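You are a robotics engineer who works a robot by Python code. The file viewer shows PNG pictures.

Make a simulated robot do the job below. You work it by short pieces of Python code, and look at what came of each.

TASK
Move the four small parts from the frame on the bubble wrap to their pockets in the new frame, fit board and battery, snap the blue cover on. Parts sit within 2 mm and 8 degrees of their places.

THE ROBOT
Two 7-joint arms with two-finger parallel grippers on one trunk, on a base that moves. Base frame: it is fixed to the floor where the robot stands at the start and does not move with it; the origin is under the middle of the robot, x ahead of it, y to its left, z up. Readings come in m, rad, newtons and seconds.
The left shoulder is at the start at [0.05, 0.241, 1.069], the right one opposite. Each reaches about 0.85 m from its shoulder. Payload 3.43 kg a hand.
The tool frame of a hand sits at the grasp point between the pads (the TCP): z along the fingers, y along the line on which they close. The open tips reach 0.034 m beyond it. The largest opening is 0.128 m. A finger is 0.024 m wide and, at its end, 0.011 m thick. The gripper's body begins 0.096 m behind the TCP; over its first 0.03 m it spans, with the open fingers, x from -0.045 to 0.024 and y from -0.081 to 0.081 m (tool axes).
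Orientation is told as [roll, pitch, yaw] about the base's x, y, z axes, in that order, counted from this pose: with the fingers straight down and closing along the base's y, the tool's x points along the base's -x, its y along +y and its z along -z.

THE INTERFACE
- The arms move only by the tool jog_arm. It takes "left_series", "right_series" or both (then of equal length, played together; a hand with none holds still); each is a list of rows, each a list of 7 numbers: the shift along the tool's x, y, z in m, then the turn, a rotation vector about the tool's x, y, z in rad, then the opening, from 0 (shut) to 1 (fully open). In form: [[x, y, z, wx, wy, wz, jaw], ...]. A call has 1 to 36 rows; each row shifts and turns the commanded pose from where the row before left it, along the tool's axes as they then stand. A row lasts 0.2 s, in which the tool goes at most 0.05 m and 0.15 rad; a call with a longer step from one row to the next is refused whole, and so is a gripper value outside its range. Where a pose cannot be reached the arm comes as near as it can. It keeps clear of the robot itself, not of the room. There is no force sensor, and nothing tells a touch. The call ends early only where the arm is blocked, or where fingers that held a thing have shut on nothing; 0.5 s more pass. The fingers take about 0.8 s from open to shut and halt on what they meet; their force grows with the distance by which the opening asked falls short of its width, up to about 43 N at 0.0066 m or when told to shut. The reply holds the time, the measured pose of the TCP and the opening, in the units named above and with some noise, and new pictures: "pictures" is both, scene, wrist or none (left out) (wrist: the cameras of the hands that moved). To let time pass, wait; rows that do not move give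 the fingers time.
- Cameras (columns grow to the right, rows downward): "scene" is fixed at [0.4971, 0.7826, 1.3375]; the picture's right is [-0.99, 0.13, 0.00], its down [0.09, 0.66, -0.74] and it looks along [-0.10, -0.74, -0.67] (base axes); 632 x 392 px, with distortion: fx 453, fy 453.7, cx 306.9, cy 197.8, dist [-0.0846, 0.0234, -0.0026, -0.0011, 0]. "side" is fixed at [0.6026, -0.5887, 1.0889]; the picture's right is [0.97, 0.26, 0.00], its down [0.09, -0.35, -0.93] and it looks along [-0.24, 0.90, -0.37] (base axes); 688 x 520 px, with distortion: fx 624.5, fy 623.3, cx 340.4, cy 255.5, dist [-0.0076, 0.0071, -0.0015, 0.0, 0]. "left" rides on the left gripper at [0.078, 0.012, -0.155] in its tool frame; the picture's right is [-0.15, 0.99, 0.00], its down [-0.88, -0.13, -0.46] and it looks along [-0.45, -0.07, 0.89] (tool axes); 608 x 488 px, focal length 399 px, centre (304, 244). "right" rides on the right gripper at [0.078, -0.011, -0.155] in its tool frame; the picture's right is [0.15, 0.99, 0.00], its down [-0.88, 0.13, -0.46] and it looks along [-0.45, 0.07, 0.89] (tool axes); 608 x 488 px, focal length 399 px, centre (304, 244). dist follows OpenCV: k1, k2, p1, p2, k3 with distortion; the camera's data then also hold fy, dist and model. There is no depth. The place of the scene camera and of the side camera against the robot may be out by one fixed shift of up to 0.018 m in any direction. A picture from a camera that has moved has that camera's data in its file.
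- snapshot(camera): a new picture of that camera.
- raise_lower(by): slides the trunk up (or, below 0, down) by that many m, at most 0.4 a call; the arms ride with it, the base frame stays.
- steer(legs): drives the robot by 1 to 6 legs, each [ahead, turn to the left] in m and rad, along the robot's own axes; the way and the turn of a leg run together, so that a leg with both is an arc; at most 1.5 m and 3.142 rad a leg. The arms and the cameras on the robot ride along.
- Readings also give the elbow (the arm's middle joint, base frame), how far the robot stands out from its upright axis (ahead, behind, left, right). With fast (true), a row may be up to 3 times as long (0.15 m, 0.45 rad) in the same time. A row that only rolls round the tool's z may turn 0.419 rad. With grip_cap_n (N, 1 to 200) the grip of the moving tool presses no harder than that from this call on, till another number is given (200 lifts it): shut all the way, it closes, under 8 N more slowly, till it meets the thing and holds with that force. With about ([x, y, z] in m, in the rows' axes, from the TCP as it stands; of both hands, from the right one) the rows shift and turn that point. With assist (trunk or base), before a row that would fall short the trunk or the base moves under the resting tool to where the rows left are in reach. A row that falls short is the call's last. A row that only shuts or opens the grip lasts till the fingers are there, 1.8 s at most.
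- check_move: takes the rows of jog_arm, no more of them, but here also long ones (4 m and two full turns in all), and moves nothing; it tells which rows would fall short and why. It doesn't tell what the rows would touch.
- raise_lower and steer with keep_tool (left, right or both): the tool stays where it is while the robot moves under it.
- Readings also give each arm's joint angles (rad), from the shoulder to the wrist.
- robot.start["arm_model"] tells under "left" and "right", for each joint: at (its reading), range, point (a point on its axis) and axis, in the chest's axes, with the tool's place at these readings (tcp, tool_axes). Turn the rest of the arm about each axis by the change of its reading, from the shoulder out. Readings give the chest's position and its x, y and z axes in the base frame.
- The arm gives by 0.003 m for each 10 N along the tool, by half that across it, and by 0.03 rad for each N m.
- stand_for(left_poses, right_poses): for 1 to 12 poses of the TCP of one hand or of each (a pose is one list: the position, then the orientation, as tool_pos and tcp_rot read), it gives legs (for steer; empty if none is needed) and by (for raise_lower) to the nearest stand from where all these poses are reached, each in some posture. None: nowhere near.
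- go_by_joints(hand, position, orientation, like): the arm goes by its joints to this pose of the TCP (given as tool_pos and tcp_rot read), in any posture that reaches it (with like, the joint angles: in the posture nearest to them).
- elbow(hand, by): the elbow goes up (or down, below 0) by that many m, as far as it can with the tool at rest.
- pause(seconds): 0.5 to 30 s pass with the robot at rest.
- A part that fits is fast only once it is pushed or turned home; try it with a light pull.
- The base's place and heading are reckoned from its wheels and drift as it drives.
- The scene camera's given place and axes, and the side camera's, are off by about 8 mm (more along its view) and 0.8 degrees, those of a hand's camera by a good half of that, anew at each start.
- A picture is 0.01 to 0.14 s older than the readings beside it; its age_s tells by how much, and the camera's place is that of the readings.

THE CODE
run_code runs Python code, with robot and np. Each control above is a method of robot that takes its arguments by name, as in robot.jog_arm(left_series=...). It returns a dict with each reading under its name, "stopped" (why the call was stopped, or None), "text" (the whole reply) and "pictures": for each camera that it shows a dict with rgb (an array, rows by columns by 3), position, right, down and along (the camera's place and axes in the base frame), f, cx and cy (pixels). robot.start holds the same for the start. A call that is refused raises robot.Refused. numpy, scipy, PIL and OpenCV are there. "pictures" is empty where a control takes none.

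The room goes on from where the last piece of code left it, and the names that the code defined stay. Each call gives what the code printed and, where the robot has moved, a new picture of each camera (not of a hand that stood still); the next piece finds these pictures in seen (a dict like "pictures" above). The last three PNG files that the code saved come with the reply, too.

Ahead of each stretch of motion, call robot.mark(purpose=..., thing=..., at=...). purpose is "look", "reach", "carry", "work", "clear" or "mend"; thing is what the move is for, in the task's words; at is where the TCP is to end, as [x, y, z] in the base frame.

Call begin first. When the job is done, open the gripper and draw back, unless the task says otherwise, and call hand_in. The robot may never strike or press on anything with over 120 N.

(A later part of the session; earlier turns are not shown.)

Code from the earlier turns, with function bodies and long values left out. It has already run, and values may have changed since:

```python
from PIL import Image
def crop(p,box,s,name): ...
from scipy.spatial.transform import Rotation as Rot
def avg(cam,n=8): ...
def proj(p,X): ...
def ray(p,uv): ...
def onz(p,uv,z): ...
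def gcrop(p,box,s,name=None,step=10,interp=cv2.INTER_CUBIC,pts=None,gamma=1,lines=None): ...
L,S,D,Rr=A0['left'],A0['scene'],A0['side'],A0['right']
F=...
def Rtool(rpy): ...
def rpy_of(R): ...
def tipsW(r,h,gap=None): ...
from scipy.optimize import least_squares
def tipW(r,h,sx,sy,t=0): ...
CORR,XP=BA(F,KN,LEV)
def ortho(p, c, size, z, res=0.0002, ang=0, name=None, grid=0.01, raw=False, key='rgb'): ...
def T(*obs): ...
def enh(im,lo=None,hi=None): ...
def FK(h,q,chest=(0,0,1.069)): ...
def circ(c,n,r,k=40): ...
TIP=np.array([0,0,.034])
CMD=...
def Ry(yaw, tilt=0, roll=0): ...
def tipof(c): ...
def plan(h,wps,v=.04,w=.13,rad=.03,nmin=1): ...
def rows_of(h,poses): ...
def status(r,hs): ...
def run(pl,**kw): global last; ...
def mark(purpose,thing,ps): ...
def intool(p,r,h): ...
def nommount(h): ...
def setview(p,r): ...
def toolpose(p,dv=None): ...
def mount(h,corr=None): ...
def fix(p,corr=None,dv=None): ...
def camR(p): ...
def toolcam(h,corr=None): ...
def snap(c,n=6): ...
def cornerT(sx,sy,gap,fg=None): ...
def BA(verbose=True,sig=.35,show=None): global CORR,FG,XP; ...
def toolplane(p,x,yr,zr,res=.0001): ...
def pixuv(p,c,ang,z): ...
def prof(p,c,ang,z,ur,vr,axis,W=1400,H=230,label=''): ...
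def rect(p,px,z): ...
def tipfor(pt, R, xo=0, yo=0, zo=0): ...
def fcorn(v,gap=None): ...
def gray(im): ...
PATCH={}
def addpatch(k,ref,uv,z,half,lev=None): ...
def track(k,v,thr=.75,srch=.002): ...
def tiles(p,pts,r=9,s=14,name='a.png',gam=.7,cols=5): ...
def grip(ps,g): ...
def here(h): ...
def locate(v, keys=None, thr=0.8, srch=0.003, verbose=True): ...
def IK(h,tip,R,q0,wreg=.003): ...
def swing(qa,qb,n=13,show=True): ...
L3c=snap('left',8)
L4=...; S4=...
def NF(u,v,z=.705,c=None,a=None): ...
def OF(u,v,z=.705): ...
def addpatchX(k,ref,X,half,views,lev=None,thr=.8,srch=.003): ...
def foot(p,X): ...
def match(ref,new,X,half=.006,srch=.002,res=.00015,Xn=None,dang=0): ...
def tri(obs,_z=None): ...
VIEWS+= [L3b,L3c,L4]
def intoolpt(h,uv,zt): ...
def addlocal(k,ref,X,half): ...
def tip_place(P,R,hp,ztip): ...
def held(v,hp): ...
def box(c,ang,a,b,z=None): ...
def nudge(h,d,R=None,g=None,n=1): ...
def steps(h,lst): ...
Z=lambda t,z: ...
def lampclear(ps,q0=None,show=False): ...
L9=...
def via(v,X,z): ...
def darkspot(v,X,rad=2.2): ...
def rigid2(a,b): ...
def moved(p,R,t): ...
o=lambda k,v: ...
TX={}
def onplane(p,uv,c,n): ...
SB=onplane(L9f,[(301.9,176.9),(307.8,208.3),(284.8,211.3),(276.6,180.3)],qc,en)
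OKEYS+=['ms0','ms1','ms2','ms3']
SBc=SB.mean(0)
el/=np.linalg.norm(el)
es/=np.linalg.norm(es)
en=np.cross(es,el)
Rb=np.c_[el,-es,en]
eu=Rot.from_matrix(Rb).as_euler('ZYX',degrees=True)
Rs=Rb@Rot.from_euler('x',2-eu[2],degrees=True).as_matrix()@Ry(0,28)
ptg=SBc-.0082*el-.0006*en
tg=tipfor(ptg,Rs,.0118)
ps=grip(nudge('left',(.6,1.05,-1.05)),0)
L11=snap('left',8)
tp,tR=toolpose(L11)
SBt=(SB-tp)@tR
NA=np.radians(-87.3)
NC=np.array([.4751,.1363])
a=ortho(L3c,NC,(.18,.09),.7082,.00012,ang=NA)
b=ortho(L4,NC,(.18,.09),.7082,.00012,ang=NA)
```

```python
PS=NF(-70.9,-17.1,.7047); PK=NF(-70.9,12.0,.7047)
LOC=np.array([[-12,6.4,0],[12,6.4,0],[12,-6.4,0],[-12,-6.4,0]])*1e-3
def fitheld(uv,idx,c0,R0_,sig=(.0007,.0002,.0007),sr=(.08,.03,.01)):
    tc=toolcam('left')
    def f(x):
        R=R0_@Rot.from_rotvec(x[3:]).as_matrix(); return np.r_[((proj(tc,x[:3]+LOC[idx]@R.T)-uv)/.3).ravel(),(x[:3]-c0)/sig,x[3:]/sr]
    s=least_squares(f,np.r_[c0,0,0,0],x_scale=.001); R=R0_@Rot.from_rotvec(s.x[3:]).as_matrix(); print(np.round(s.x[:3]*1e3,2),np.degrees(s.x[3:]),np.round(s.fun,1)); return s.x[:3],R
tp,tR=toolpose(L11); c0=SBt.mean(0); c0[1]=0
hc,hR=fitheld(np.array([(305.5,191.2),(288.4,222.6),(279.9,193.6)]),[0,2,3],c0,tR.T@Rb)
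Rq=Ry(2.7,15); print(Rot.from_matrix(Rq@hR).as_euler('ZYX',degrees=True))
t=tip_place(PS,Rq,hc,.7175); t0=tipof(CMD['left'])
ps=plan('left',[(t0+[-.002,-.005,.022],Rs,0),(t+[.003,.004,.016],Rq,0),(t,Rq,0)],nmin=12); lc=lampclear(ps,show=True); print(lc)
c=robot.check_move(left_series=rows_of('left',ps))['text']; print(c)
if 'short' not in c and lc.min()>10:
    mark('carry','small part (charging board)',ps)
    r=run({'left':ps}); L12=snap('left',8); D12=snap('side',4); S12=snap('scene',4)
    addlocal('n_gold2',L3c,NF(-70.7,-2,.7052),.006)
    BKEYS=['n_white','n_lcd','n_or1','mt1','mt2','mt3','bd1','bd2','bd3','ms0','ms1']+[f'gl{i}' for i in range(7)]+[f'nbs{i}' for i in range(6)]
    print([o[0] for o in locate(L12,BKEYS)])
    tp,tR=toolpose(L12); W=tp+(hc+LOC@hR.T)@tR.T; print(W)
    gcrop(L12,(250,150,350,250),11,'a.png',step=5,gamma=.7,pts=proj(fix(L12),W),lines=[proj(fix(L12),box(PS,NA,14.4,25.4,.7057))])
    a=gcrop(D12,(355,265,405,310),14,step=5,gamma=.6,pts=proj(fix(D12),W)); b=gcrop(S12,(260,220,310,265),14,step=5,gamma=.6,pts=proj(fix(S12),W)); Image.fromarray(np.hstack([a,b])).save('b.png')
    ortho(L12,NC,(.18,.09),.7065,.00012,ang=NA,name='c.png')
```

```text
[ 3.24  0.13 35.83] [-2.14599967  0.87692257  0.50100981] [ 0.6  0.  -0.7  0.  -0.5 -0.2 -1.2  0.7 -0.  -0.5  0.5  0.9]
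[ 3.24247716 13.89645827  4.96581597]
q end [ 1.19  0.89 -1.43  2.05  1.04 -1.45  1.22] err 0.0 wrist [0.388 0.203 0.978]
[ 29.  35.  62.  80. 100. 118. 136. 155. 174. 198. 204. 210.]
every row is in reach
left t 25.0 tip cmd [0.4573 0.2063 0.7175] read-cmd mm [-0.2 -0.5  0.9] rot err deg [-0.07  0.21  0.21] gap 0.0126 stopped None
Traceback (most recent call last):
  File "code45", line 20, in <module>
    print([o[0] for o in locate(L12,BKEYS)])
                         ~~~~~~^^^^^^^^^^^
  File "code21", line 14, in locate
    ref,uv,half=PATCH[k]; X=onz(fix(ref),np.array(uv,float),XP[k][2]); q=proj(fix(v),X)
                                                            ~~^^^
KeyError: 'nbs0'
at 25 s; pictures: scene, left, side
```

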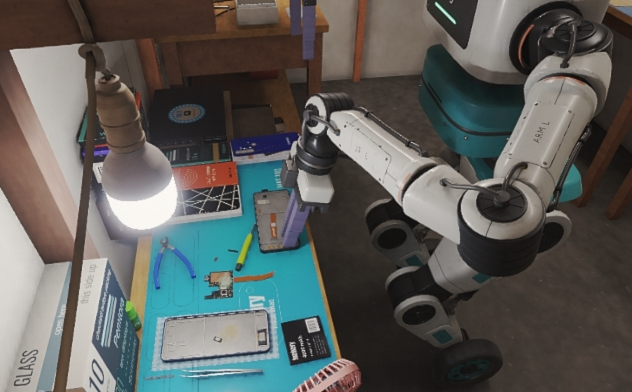

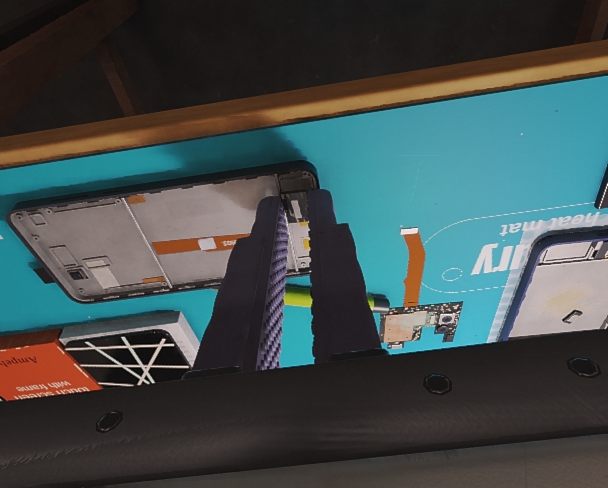

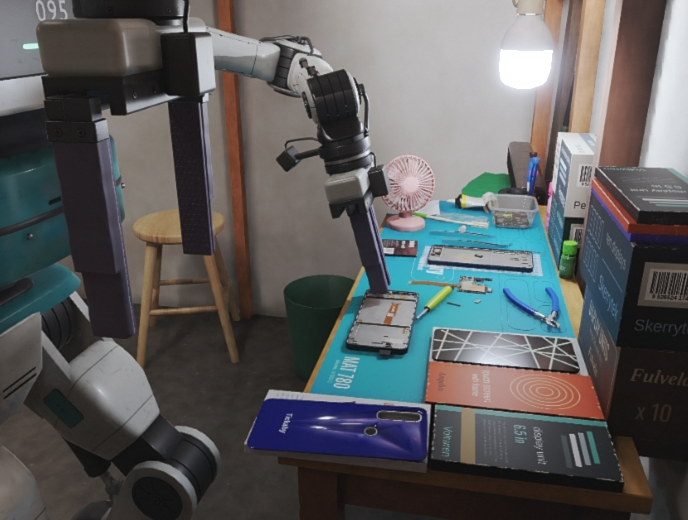

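```python
LOCZ={**{f'nbs{i}':.7064 for i in range(6)},'ntab':.706,'n_gold2':.7052}
def relocal():
    for k,z in LOCZ.items(): ref,uv,half=PATCH[k]; XP[k]=onz(fix(ref),np.array(uv,float),z)
relocal()
ob=locate(L12,BKEYS); print([(o[0],np.round(o[2]-proj(fix(L12),o[1]),2).tolist()) for o in ob])
tp,tR=toolpose(L12); W=tp+(hc+LOC@hR.T)@tR.T; print(W)
gcrop(L12,(250,150,350,250),11,'a.png',step=5,gamma=.6,pts=proj(fix(L12),W),lines=[proj(fix(L12),box(PS,NA,14.4,25.4,.7057))])
a=gcrop(D12,(355,265,405,310),14,step=5,gamma=.6,pts=proj(fix(D12),W)); b=gcrop(S12,(260,220,310,265),14,step=5,gamma=.6,pts=proj(fix(S12),W)); Image.fromarray(np.hstack([a,b])).save('b.png')
ortho(L12,NC,(.18,.09),.7065,.00012,ang=NA,name='c.png');
```

```text
n 9 rms px 1.0 dv [ 0.28 -0.88 -0.92  2.26  0.02  0.83] tip [0.45706 0.20476 0.71679] tip-cmd [-0.28 -1.55 -0.71] rot-cmd [0.06 0.21 0.23]
[('n_white', [0.53, -0.38]), ('mt1', [-0.25, 0.33]), ('mt2', [-0.13, 0.05]), ('mt3', [0.05, 0.07]), ('bd1', [0.14, -0.06]), ('bd2', [0.24, -0.11]), ('bd3', [-0.14, -0.05]), ('ms0', [0.24, -0.1]), ('nbs4', [-4.14, 0.19])]
[[0.44251677 0.21041905 0.71766097]
 [0.4657501  0.21183541 0.71181235]
 [0.46625226 0.1990919  0.71072106]
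 [0.44301893 0.19767555 0.71656968]]
at 25 s; pictures: a.png, b.png, c.png
```

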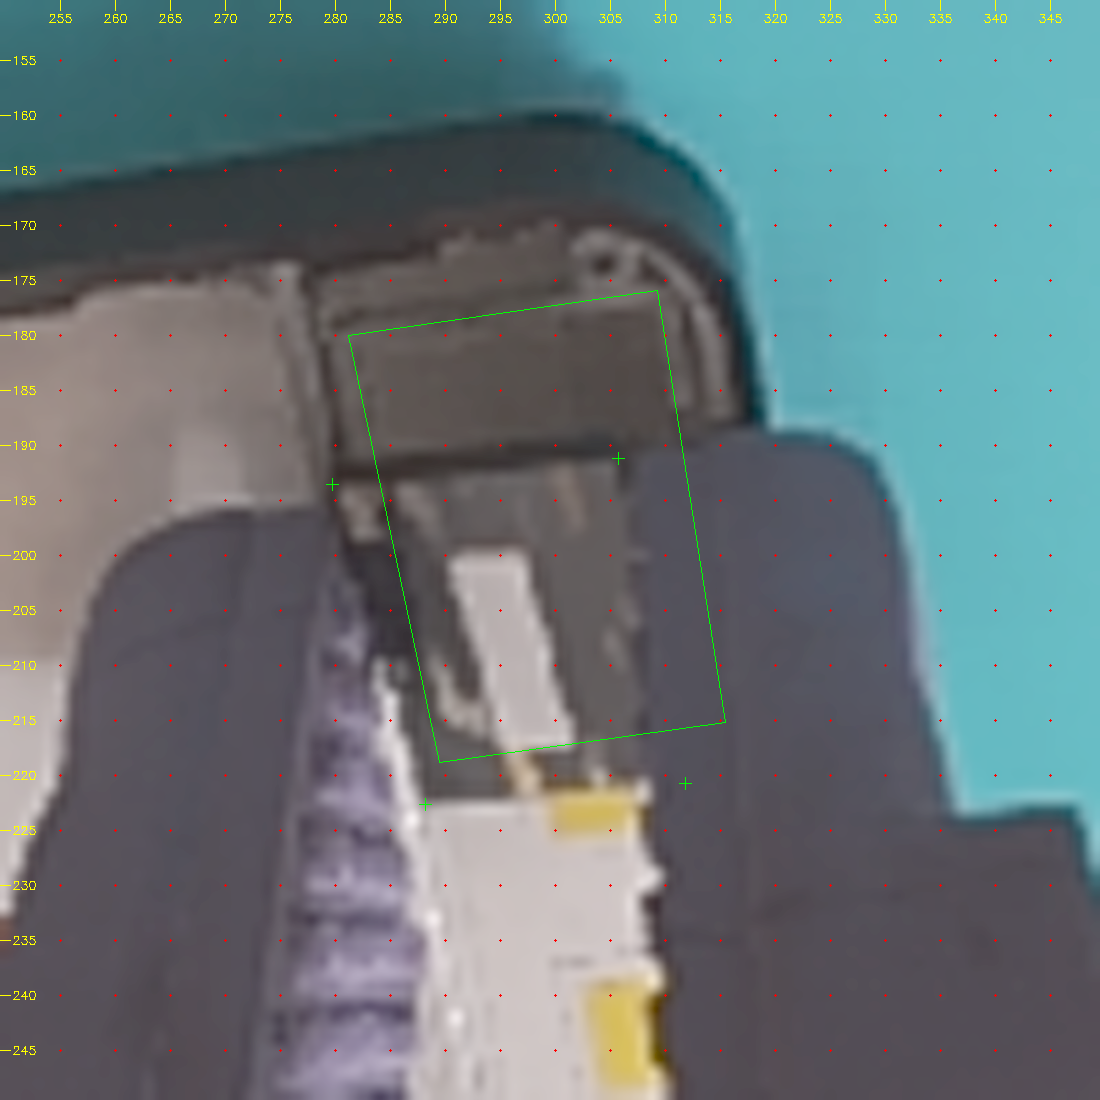

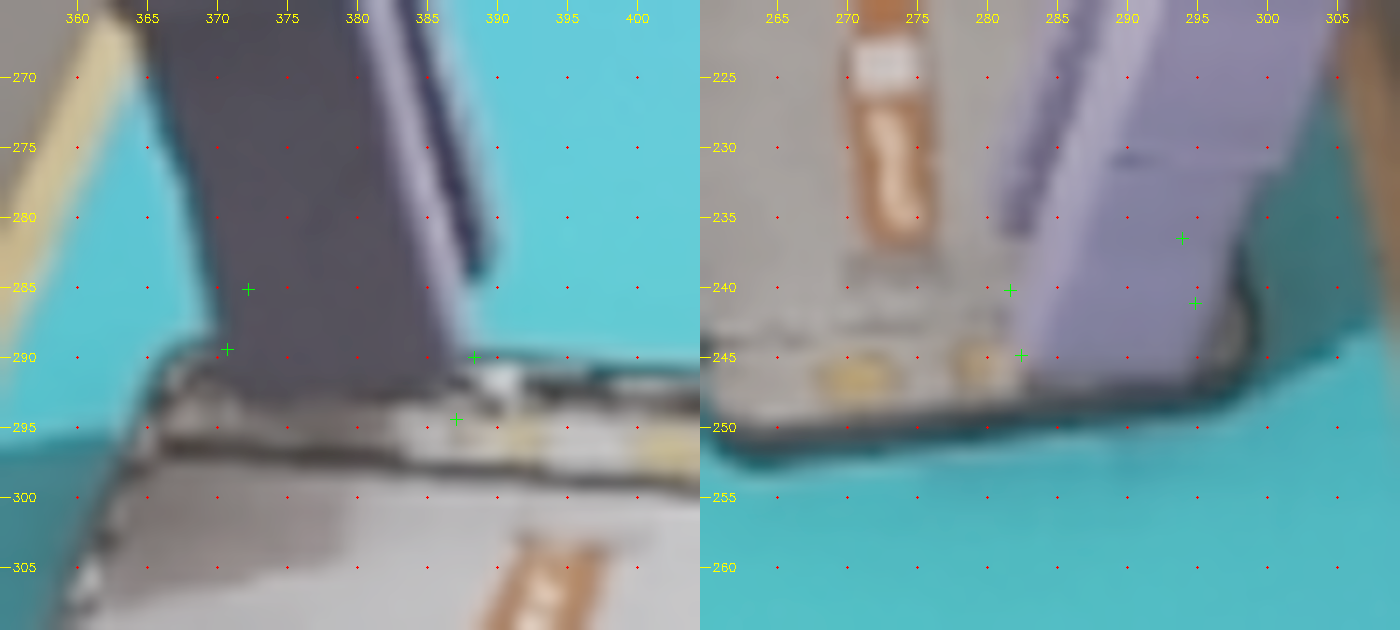

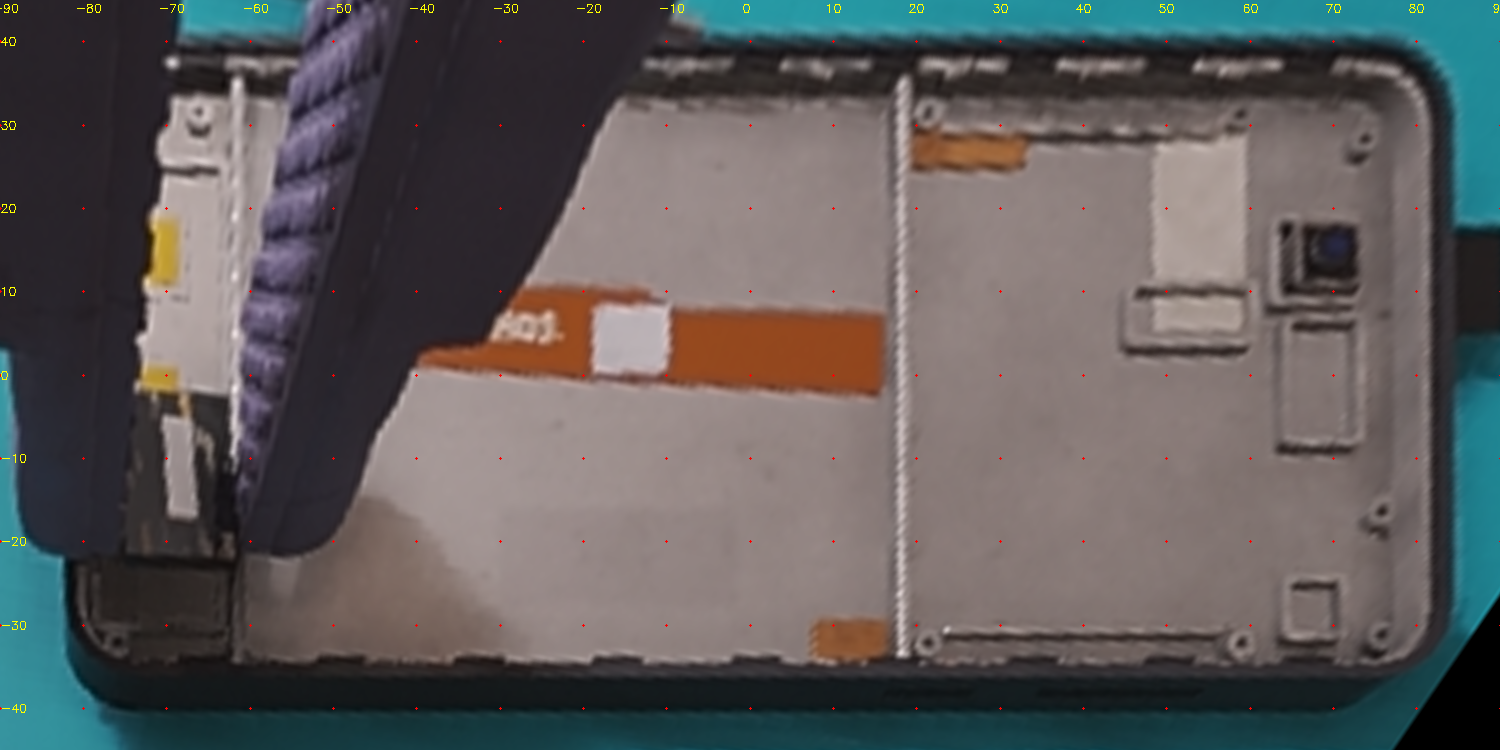

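```python
for X in [NF(78,-30,.708),NF(78,30,.708),NF(20,-30,.707),NF(-70,28,.708)]:
    m,s=match(D,D12,X,.012,.003); print(np.round((onz(fix(D),m,X[2])-X)*1e3,2),round(float(s),2))
for k in['n_white','mt1','mt2','mt3','bd1','bd2','bd3','ms0','n_or1']: print(k,track(k,L12,.75),end='; ')
for k,uv in [('nb3',(304.3,173.3))]: F[k].append((L12,uv))
m,_=darkspot(L12,XP['nb2'],1.5); F['nb2'].append((L12,m))
VIEWS.append(L12); BA(sig=.3,show=['circle','white','n_or1','nb1','nb2','nb3']); relocal()
Rq=Ry(2.3,12); fe=hc+hR@np.array([.012,0,-.0013])
tq=tip_place(NF(-70.9,-5.1),Rq,fe,.7127); Wb=tq-Rq@TIP+(hc+(LOC-[0,0,.0013])@hR.T)@Rq.T; print(Wb, 'finger corner z',(tq+Rq@[.012,0,0])[2])
def err(v): tp,tR=toolpose(v); return tp+tR@TIP-tipof(v['cmd'][v['cam']])
ps=plan('left',[(tq-err(L12)*.8+[0,0,.0008],Rq,0)],nmin=3)
mark('carry','small part (charging board)',ps)
r=run({'left':ps}); L13=snap('left',8)
def refpatches(v,pts,half=.007,pre='t'):
    ks=[]
    for i,X in enumerate(pts): addlocal(f'{pre}{i}',v,X,half); ks.append(f'{pre}{i}')
    return ks
K12=refpatches(L12,[NF(-14,4,.7055),NF(13,-30,.7055),NF(22,28,.706),NF(54,8,.7055),NF(68,-26,.7057),NF(15,2,.7055),XP['mt2'],XP['mt3'],XP['bd1'],XP['bd2']],pre='k12_')
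locate(L13,K12); tp,tR=toolpose(L13); print('to go',(tq-tp-tR@TIP)*1e3)
W=tp+(hc+LOC@hR.T)@tR.T
gcrop(L13,(250,150,350,250),11,'a.png',step=5,gamma=.6,pts=proj(fix(L13),W),lines=[proj(fix(L13),box(PS,NA,14.4,25.4,.7057))]);
```

```text
[-0.04 -0.01  0.  ] 0.99
[-0.05 -0.04  0.  ] 0.99
[ 0.   -0.13  0.  ] 0.99
[-0.1   0.17  0.  ] 0.98
n_white 0.94; mt1 0.99; mt2 0.96; mt3 0.99; bd1 0.83; bd2 0.8; bd3 0.87; ms0 0.96; n_or1 0.0; scene [-1.  -3.9  8.1 -0.2 -3.4 12.7] [1.6 1.5 1.2 1.7 1.9 1.7]
side [  2.    6.9   2.7  -1.3  -6.2 -10.8] [1.1 1.  1.4 1.  1.2 1.2]
left [ 2.9 -1.1  0.3 -0.6 -2.4 -7.1] [0.2 0.3 0.5 1.1 1.1 1. ]
right [-4.1  6.   9.8 -1.1 -3.4 -2. ] [0.4 0.4 0.7 1.8 1.9 1.3]
FG [-0.24  0.66 -0.03]
dv [ 0.18 -0.19  0.5   0.61 -0.4   0.25 -0.1 ] cam-read /2 [-0.58  0.8  -0.32] [ 0.28  0.87 -0.59]
dv [ 0.38  0.68 -0.06  0.39  0.05 -0.05 -0.23] cam-read /2 [-0.12 -0.49  0.52] [-0.11 -0.09  0.46]
dv [-0.08  0.13 -0.5  -0.93  0.49  1.28  0.18] cam-read /2 [-0.02  0.19 -0.22] [0.73 0.04 0.56]
dv [-0.1   0.47  0.02  0.39  0.37 -0.25  0.08] cam-read /2 [ 0.07 -0.37 -0.42] [-0.2   1.31  0.52]
dv [-0.26 -0.07  0.07  0.77  0.31 -1.18 -0.  ] cam-read /2 [-0.01  0.55  0.71] [0.86 0.13 0.45]
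dv [-0.49 -0.2   0.08  0.09 -0.17 -0.35  0.  ] cam-read /2 [-0.5   0.34  0.27] [-0.29  0.16 -0.8 ]
dv [ 0.33 -0.18 -0.21 -0.05  0.14 -0.39 -0.  ] cam-read /2 [-0.44 -0.12  0.02] [-0.08 -0.66  0.04]
dv [ 0.18  0.05  0.3  -0.15  0.09  0.11  0.26] cam-read /2 [ 0.29 -0.38 -0.55] [-1.12  1.15 -0.62]
dv [-0.15 -0.62 -0.18 -0.51  0.17 -0.22  0.  ] cam-read /2 [-0.39 -0.25 -0.72] [-0.01 -0.07 -0.48]
circle [0.53   0.2994 0.7017] [0.3 0.3 0.5] [[-0.1, 0.1], [0.1, 0.3], [-0.1, 0.0], [-0.0, 0.0]]
white [0.4796 0.1502 0.7055] [0.4 0.4 0.5] [[-0.2, 0.1], [0.3, 0.2], [0.4, -0.2], [0.0, -0.1]]
n_or1 [0.4447 0.1222 0.7055] [0.4 0.4 0.5] [[-0.0, -0.0]]
nb1 [0.5036 0.2139 0.706 ] [0.3 0.3 0.7] [[-0.1, 0.1], [0.1, -0.1]]
nb2 [0.5041 0.2038 0.706 ] [0.3 0.3 0.6] [[-0.2, 0.1], [0.2, -0.0], [-0.1, -0.0]]
nb3 [0.4395 0.2107 0.7063] [0.3 0.3 0.6] [[0.1, -0.1], [-0.0, 0.0], [0.0, 0.1]]
[[0.3, 0.5], [-0.2, -0.3], [0.1, 0.1], [0.1, -0.5], [-0.2, 0.2], [-0.3, 0.2], [0.3, -0.5], [0.1, 0.0], [0.3, -0.1], [-0.4, 0.1], [-0.2, 0.1], [-0.4, -0.1], [-0.2, 0.4], [0.1, -0.1], [-0.1, 0.1], [-0.1, 0.2], [-0.6, 0.3], [0.0, 0.0], [-0.1, 0.2], [0.0, -0.0], [-0.3, 0.2]]
[[0.44357498 0.21211496 0.71301988]
 [0.46651054 0.21325691 0.7060445 ]
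 [0.46682109 0.20050519 0.70497803]
 [0.44388553 0.19936325 0.71195341]] finger corner z 0.7102050597101869
left t 26.0 tip cmd [0.459  0.2073 0.7135] read-cmd mm [-0.7 -0.5  0.4] rot err deg [-0.16 -0.15  0.24] gap 0.0126 stopped None
n 9 rms px 0.1 dv [ 0.37 -0.17 -0.59 -0.46  0.73 -0.01] tip [0.45882 0.20658 0.71322] tip-cmd [-0.13 -0.73 -0.26] rot-cmd [-0.2  -0.04  0.24]
to go [-0.44751106 -0.38092135 -0.52418527]
at 26 s; pictures: scene, left, side, a.png
```

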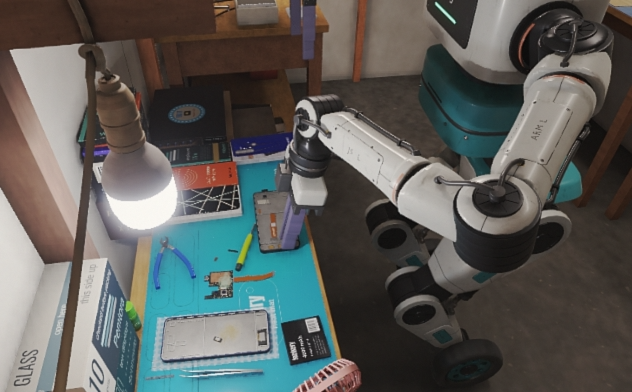

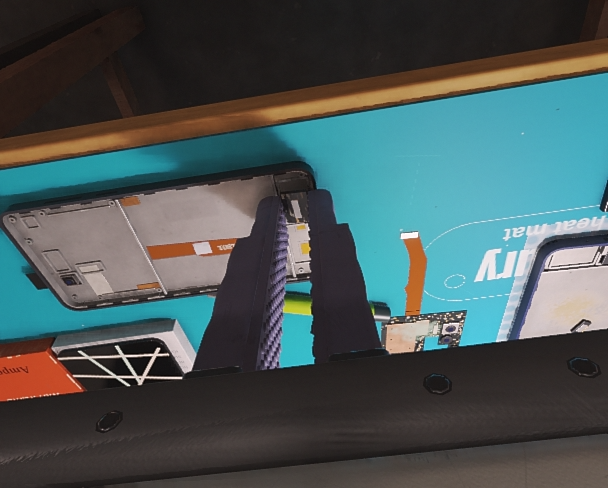

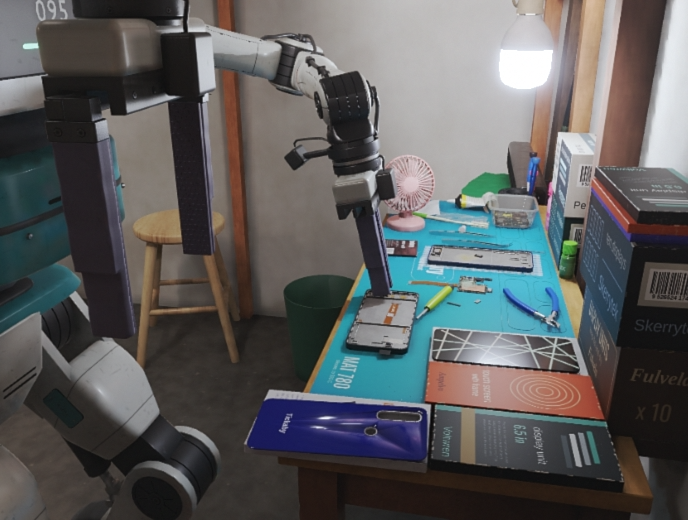

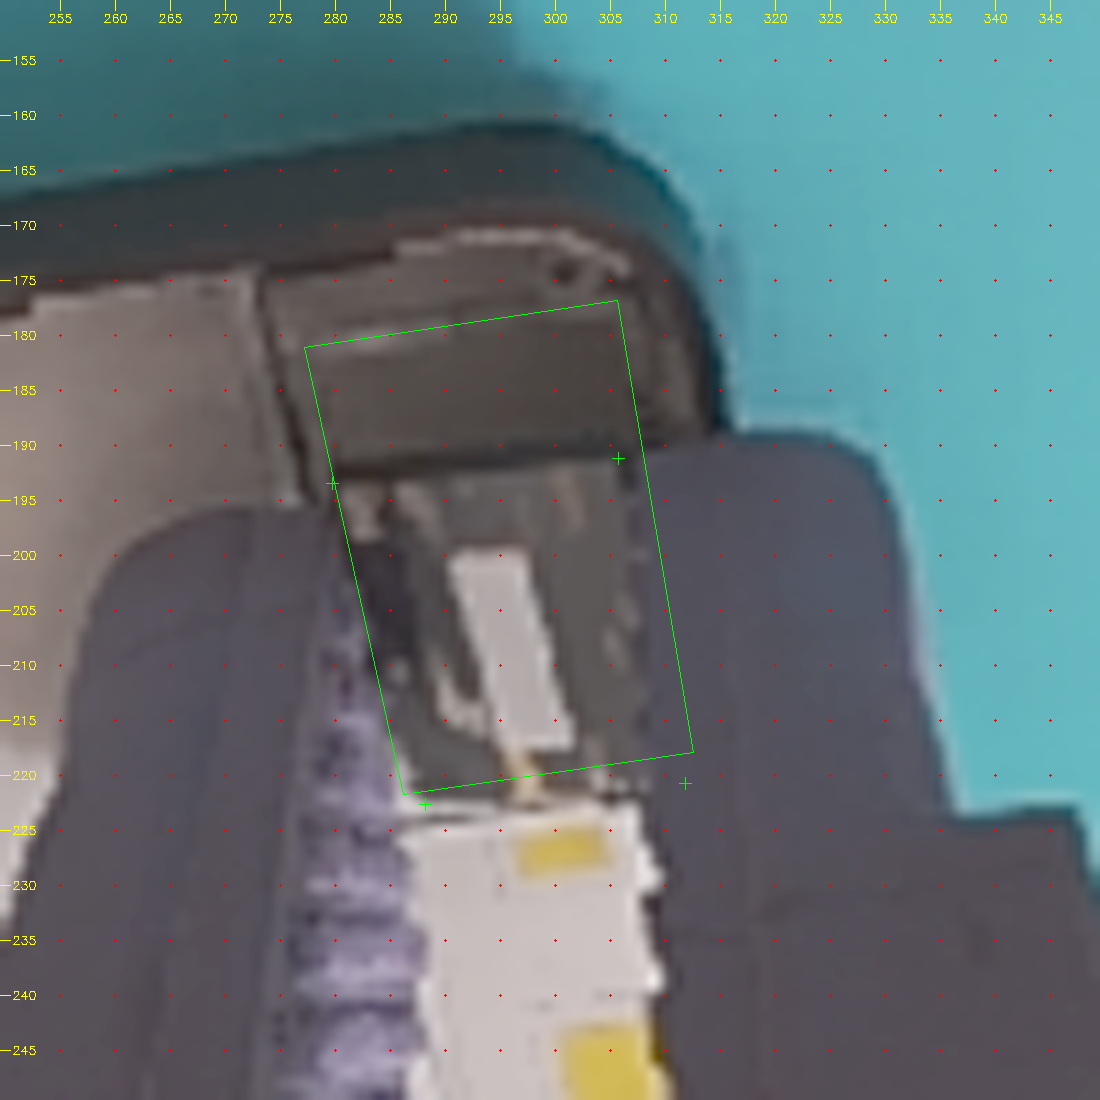

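```python
ps=nudge('left',(-.55,-.45,-.5)); mark('carry','small part (charging board)',ps)
r=run({'left':ps}); L14=snap('left',8); locate(L14,K12); tp,tR=toolpose(L14); d=(tq-tp-tR@TIP)*1e3; print('to go',d)
if abs(d[0])<.5 and abs(d[1])<.5:
    ps=grip(here('left'),.0175)[1:]; mark('clear','small part (charging board)',ps)
    r=run({'left':ps}); L15=snap('left',8); locate(L15,K12)
    gcrop(L15,(250,150,350,250),11,'a.png',step=5,gamma=.6,lines=[proj(fix(L15),box(PS,NA,12.8,24,.7060))])
```

```text
left t 26.4 tip cmd [0.4584 0.2069 0.713 ] read-cmd mm [-0.2 -0.   0.6] rot err deg [-0.16 -0.15  0.24] gap 0.0126 stopped None
n 9 rms px 0.1 dv [ 0.26  0.05 -0.49 -0.9   0.7  -0.3 ] tip [0.45876 0.20684 0.71301] tip-cmd [ 0.35 -0.02  0.02] rot-cmd [-0.22 -0.05  0.22]
to go [-0.38055465 -0.64369299 -0.30767157]
at 26 s; pictures: scene, side
```

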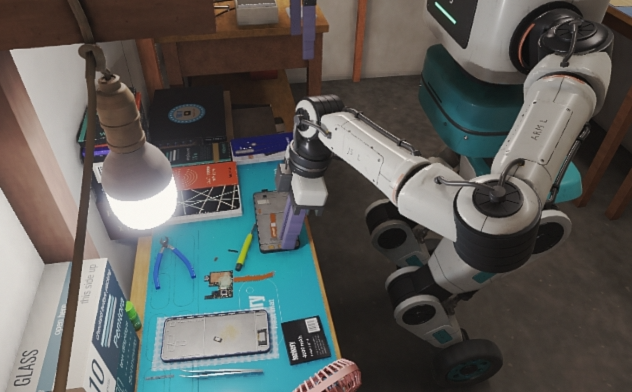

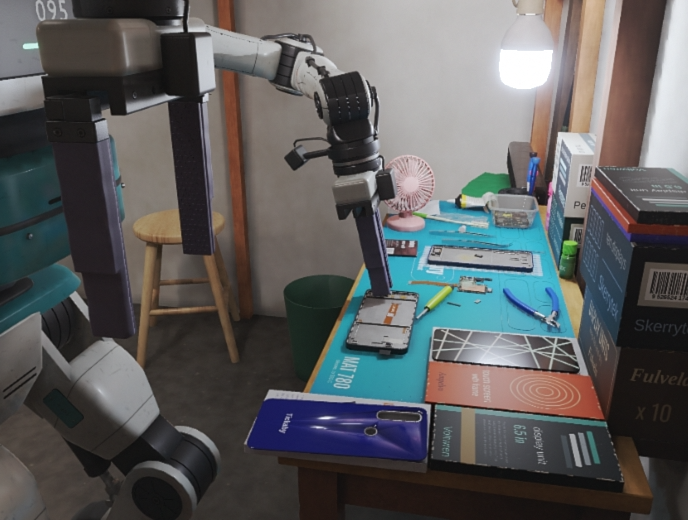

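```python
ps=nudge('left',(-.35,-.8,-.1)); mark('carry','small part (charging board)',ps)
r=run({'left':ps}); L14=snap('left',8); locate(L14,K12); tp,tR=toolpose(L14); d=(tq-tp-tR@TIP)*1e3; print('to go',d)
if abs(d[0])<.55 and abs(d[1])<.55:
    ps=grip(here('left'),.0175)[1:]; mark('clear','small part (charging board)',ps)
    r=run({'left':ps}); L15=snap('left',8); locate(L15,K12)
    gcrop(L15,(250,150,350,250),11,'a.png',step=5,gamma=.6,lines=[proj(fix(L15),box(PS,NA,12.8,24,.7060))])
```

```text
left t 26.7 tip cmd [0.4581 0.2061 0.7129] read-cmd mm [ 0.8 -0.2  0.3] rot err deg [-0.11 -0.15  0.14] gap 0.0128 stopped None
n 9 rms px 0.09 dv [ 0.1   0.43 -0.19  0.56  0.53  0.29] tip [0.4588  0.20631 0.71297] tip-cmd [0.75 0.25 0.09] rot-cmd [-0.09 -0.05  0.22]
to go [-0.42743459 -0.11332003 -0.26974288]
left t 27.5 tip cmd [0.4581 0.2061 0.7129] read-cmd mm [ 0.6 -1.6  0.6] rot err deg [-0.11 -0.15  0.14] gap 0.0177 stopped None
n 9 rms px 0.11 dv [ 0.14  0.63 -0.93  0.82  0.98 -0.02] tip [0.45869 0.20495 0.71295] tip-cmd [ 0.63 -1.1   0.06] rot-cmd [ 0.01 -0.11  0.22]
at 28 s; pictures: scene, left, side, a.png
```

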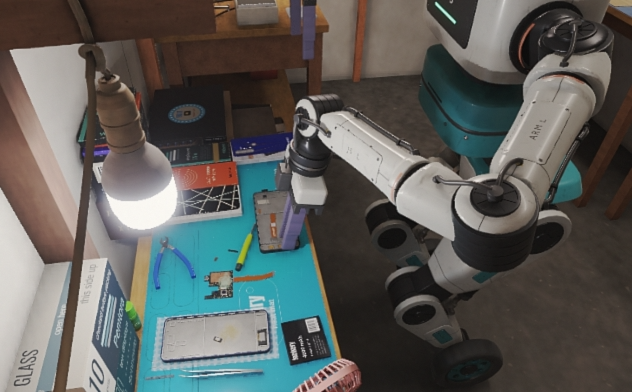

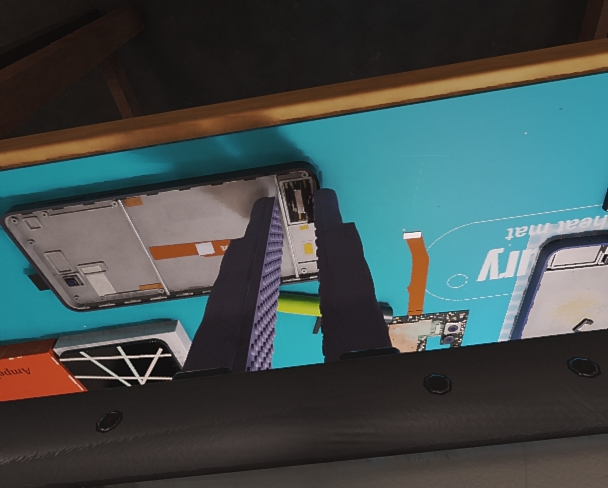

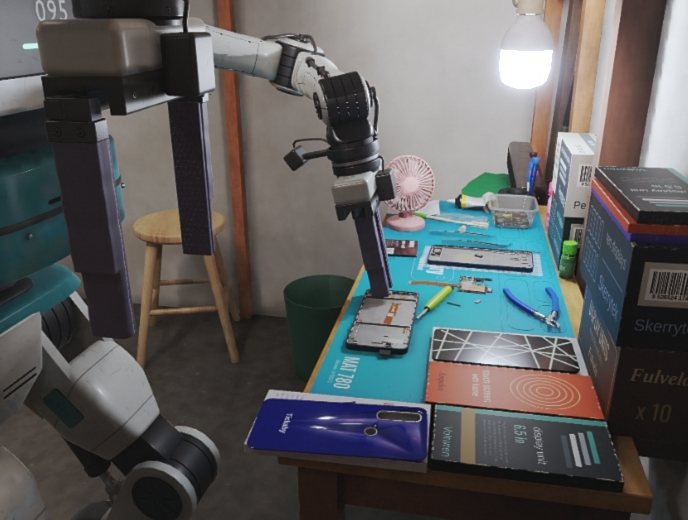

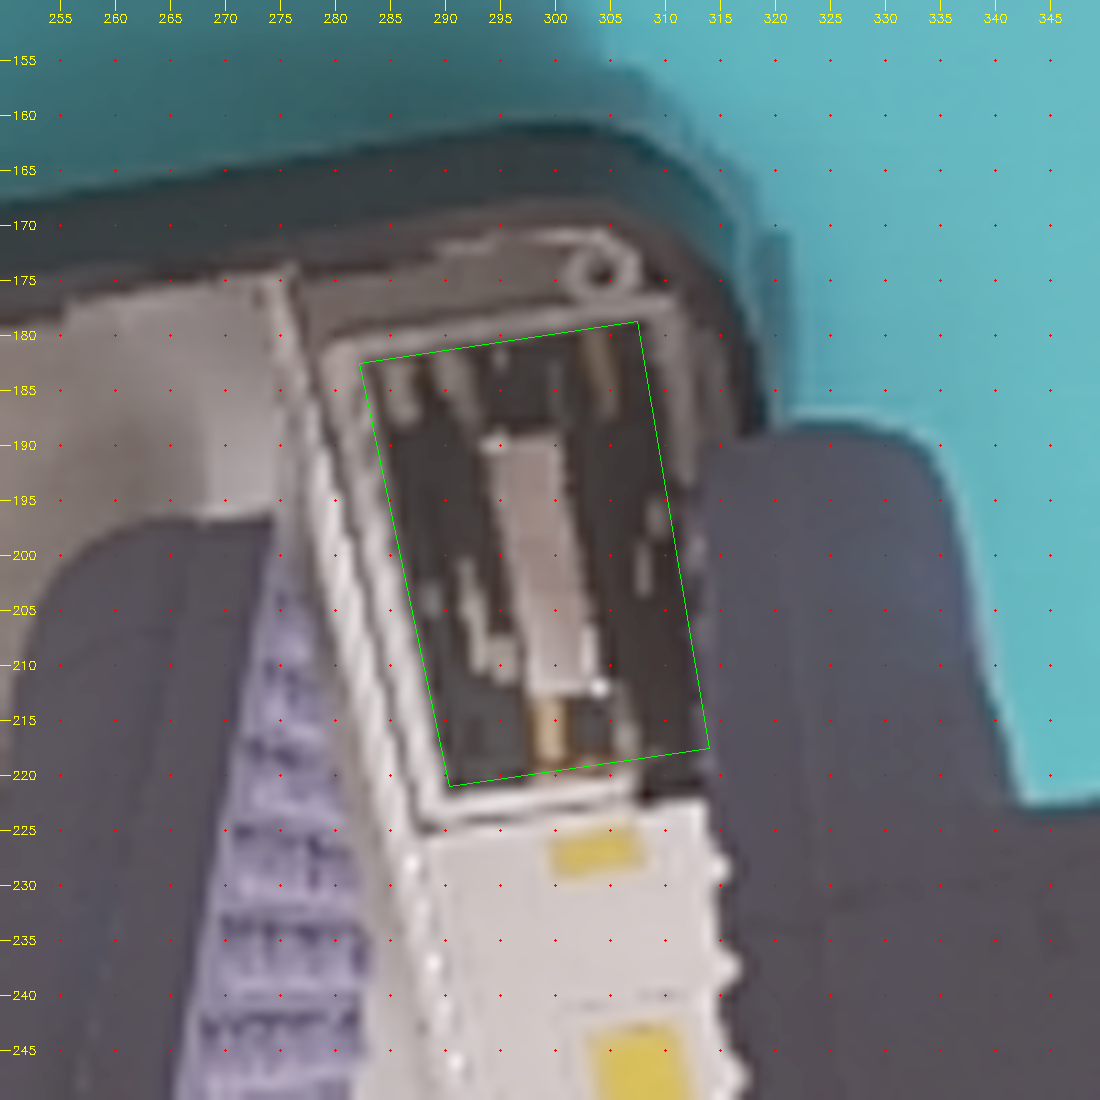

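```python
t0=tipof(CMD['left']); tp_=tip_place(NF(-70.4,-18.5),Rq,np.array([.012,.0142,.034]),.7085)
ps=steps('left',[(Z(t0*.9+tp_*.1,.7155),),(Z(t0*.4+tp_*.6,.7160),),(Z(tp_,.7145),),(Z(tp_,.7112),),(tp_,)])
mark('work','small part (charging board)',ps)
r=run({'left':ps}); L16=snap('left',6); locate(L16,K12)
gcrop(L16,(250,150,360,250),10,'a.png',step=5,gamma=.6,lines=[proj(fix(L16),box(PS,NA,12.8,24,.7060))]);
# earpiece pose from the last close view of the old frame
c=rect(L11,[(306.8,165.0),(333.3,158.3),(335.5,168.4),(310.0,174.8)],.7082)
for X in [OF(-73,13,.709),OF(-78,-32,.709),OF(-5,9,.708),OF(76,32,.709),OF(76,-32,.709)]:
    m,s=match(S4,S12,X,.010,.003); print(np.round((onz(fix(S),m,X[2])-X)*1e3,2),round(float(s),2))
a=ortho(L11,(.5823,.3918),(.024,.024),.7082,.00004,ang=np.radians(-26),grid=.002); b=ortho(L9,(.5823,.3918),(.024,.024),.7082,.00004,ang=np.radians(-26),grid=.002)
Image.fromarray((255*(np.hstack([a,b])/255.)**.6).astype(np.uint8)).save('b.png')
```

```text
left t 28.7 tip cmd [0.4656 0.192  0.7085] read-cmd mm [ 0.2 -1.7  1.9] rot err deg [-0.11 -0.15  0.14] gap 0.0176 stopped None
n 9 rms px 0.2 dv [ 0.5   0.41 -0.2   0.73  1.13  2.2 ] tip [0.46585 0.19101 0.71033] tip-cmd [ 0.24 -1.03  1.83] rot-cmd [-0.05 -0.05  0.25]
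c [0.5821 0.3918 0.7082] e1 12.5 154.0 e2 6.1 64.4
[-0.11 -0.02  0.  ] 0.99
[-0.11 -0.02  0.  ] 0.99
[-0.05  0.06  0.  ] 1.0
[-0.14  0.1   0.  ] 1.0
[-0.08 -0.03  0.  ] 0.98
at 29 s; pictures: scene, left, side, a.png, b.png
```

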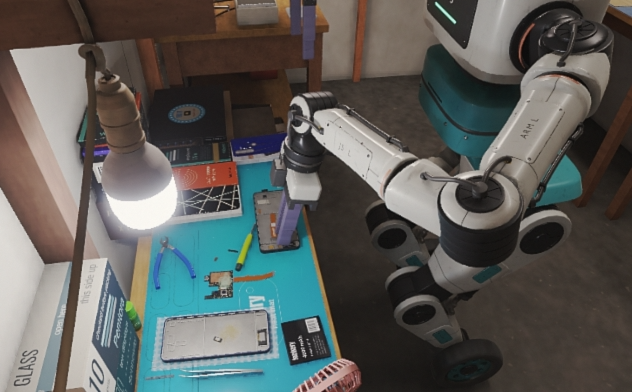

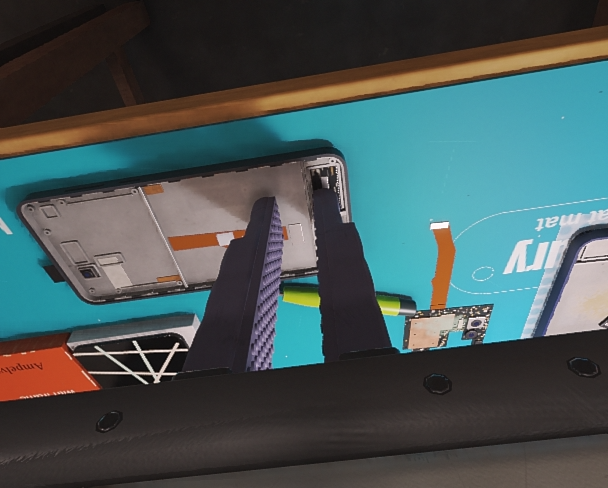

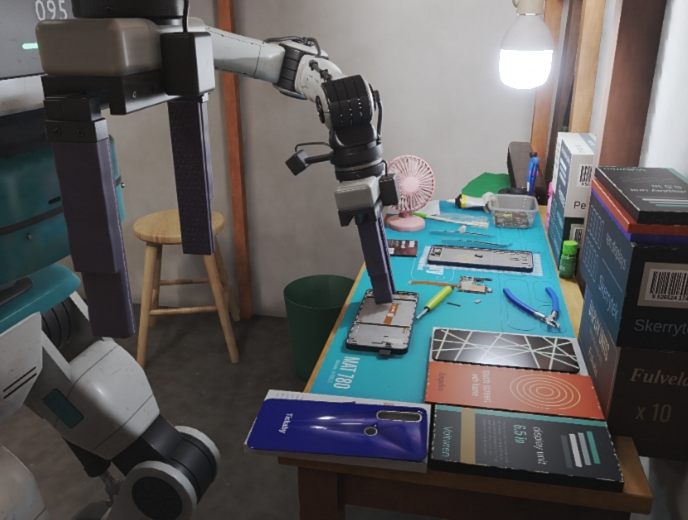

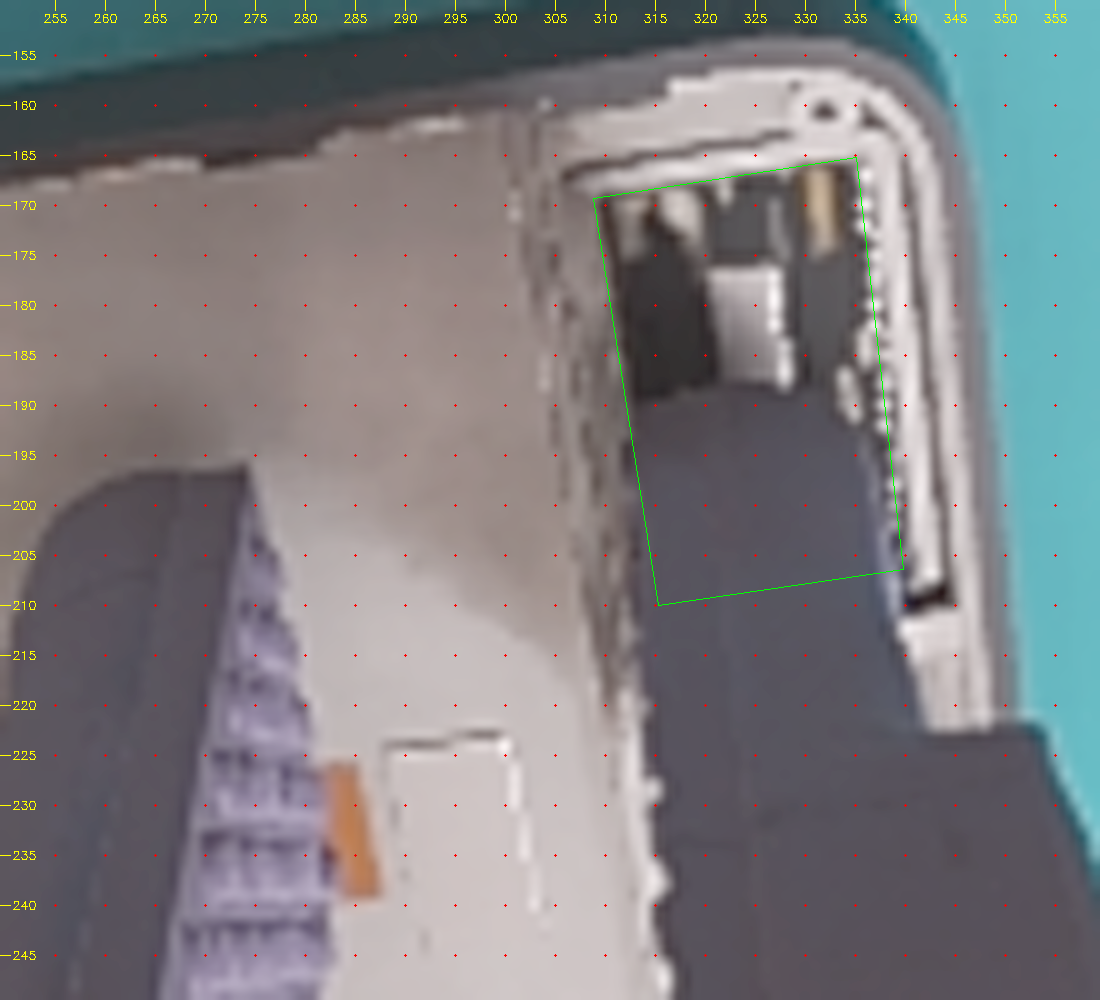

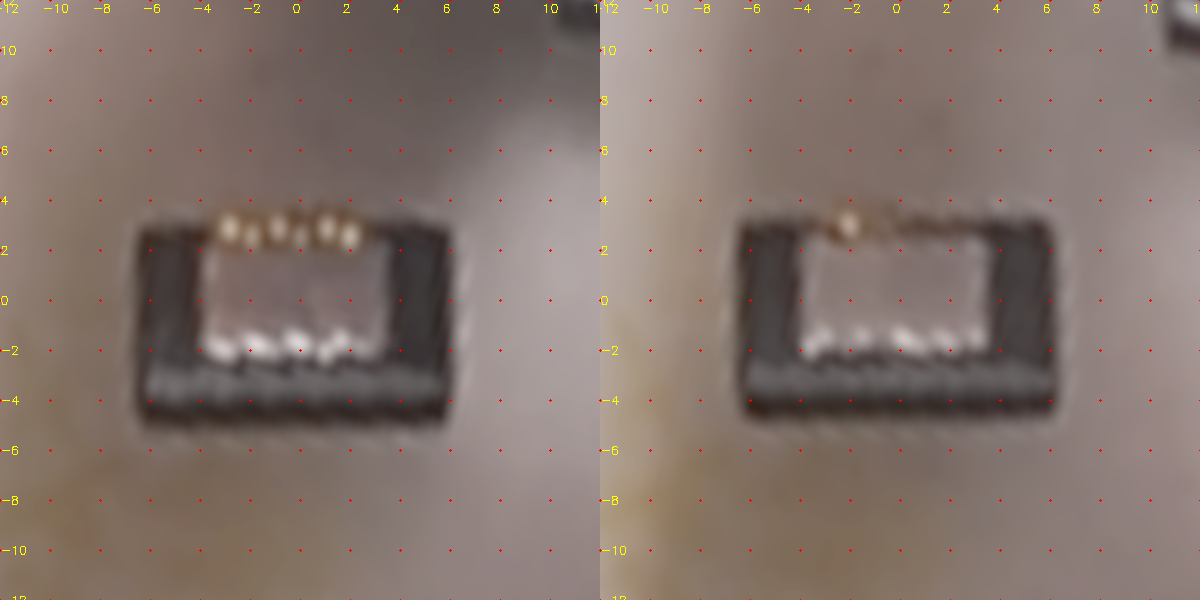

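```python
PE=np.array([.5820,.3918,.7082]); dE=np.array([np.cos(np.radians(64)),np.sin(np.radians(64)),0])
for tl in(15,16,17,18):
    Re=Ry(64,tl); te=tipfor(Z(PE-.0024*dE,.7069),Re,.0118); t0=tipof(CMD['left'])
    ps=plan('left',[(Z(t0,.735),None,.018),(te+[-.006,-.012,.024],Re,.018),(te+[.0007,.0008,.0035],Re,.018)]); lc=lampclear(ps); print(tl,lc)
    if lc.min()>=13: break
c=robot.check_move(left_series=rows_of('left',ps))['text']; print(c)
if 'short' not in c and lc.min()>=12:
    mark('reach','small part (earpiece)',ps)
    r=run({'left':ps}); L17=snap('left',8); locate(L17,OKEYS); tp,tR=toolpose(L17); print('to go',(te-tp-tR@TIP)*1e3)
    gcrop(L17,(255,160,345,240),12,'a.png',step=5,gamma=.7,lines=[proj(fix(L17),box(PE,np.radians(-26),12.7,6.8))],pts=proj(fix(L17),fcorn(L17)))
    ortho(L17,(.5868,.3835),(.18,.09),.7089,.00012,ang=np.radians(.25),name='b.png')
```

```text
15 [199. 192. 172. 153. 134. 117.  98.  77.  51.  20.  10.   7.]
16 [199. 192. 173. 154. 135. 118. 100.  79.  55.  25.  15.  12.]
17 [199. 192. 173. 155. 137. 120. 102.  81.  59.  30.  20.  17.]
every row is in reach
left t 31.6 tip cmd [0.5866 0.4006 0.7138] read-cmd mm [ 1.  -1.5  0.5] rot err deg [-0.12  0.24 -0.07] gap 0.0177 stopped None
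n 11 rms px 0.07 dv [-0.97  0.68 -0.62 -0.6  -1.43 -0.23] tip [0.58663 0.40024 0.71371] tip-cmd [ 0.04 -0.34 -0.14] rot-cmd [-0.18  0.12 -0.07]
to go [-0.74030264 -0.45956778 -3.35918161]
at 32 s; pictures: scene, left, side, a.png, b.png
```

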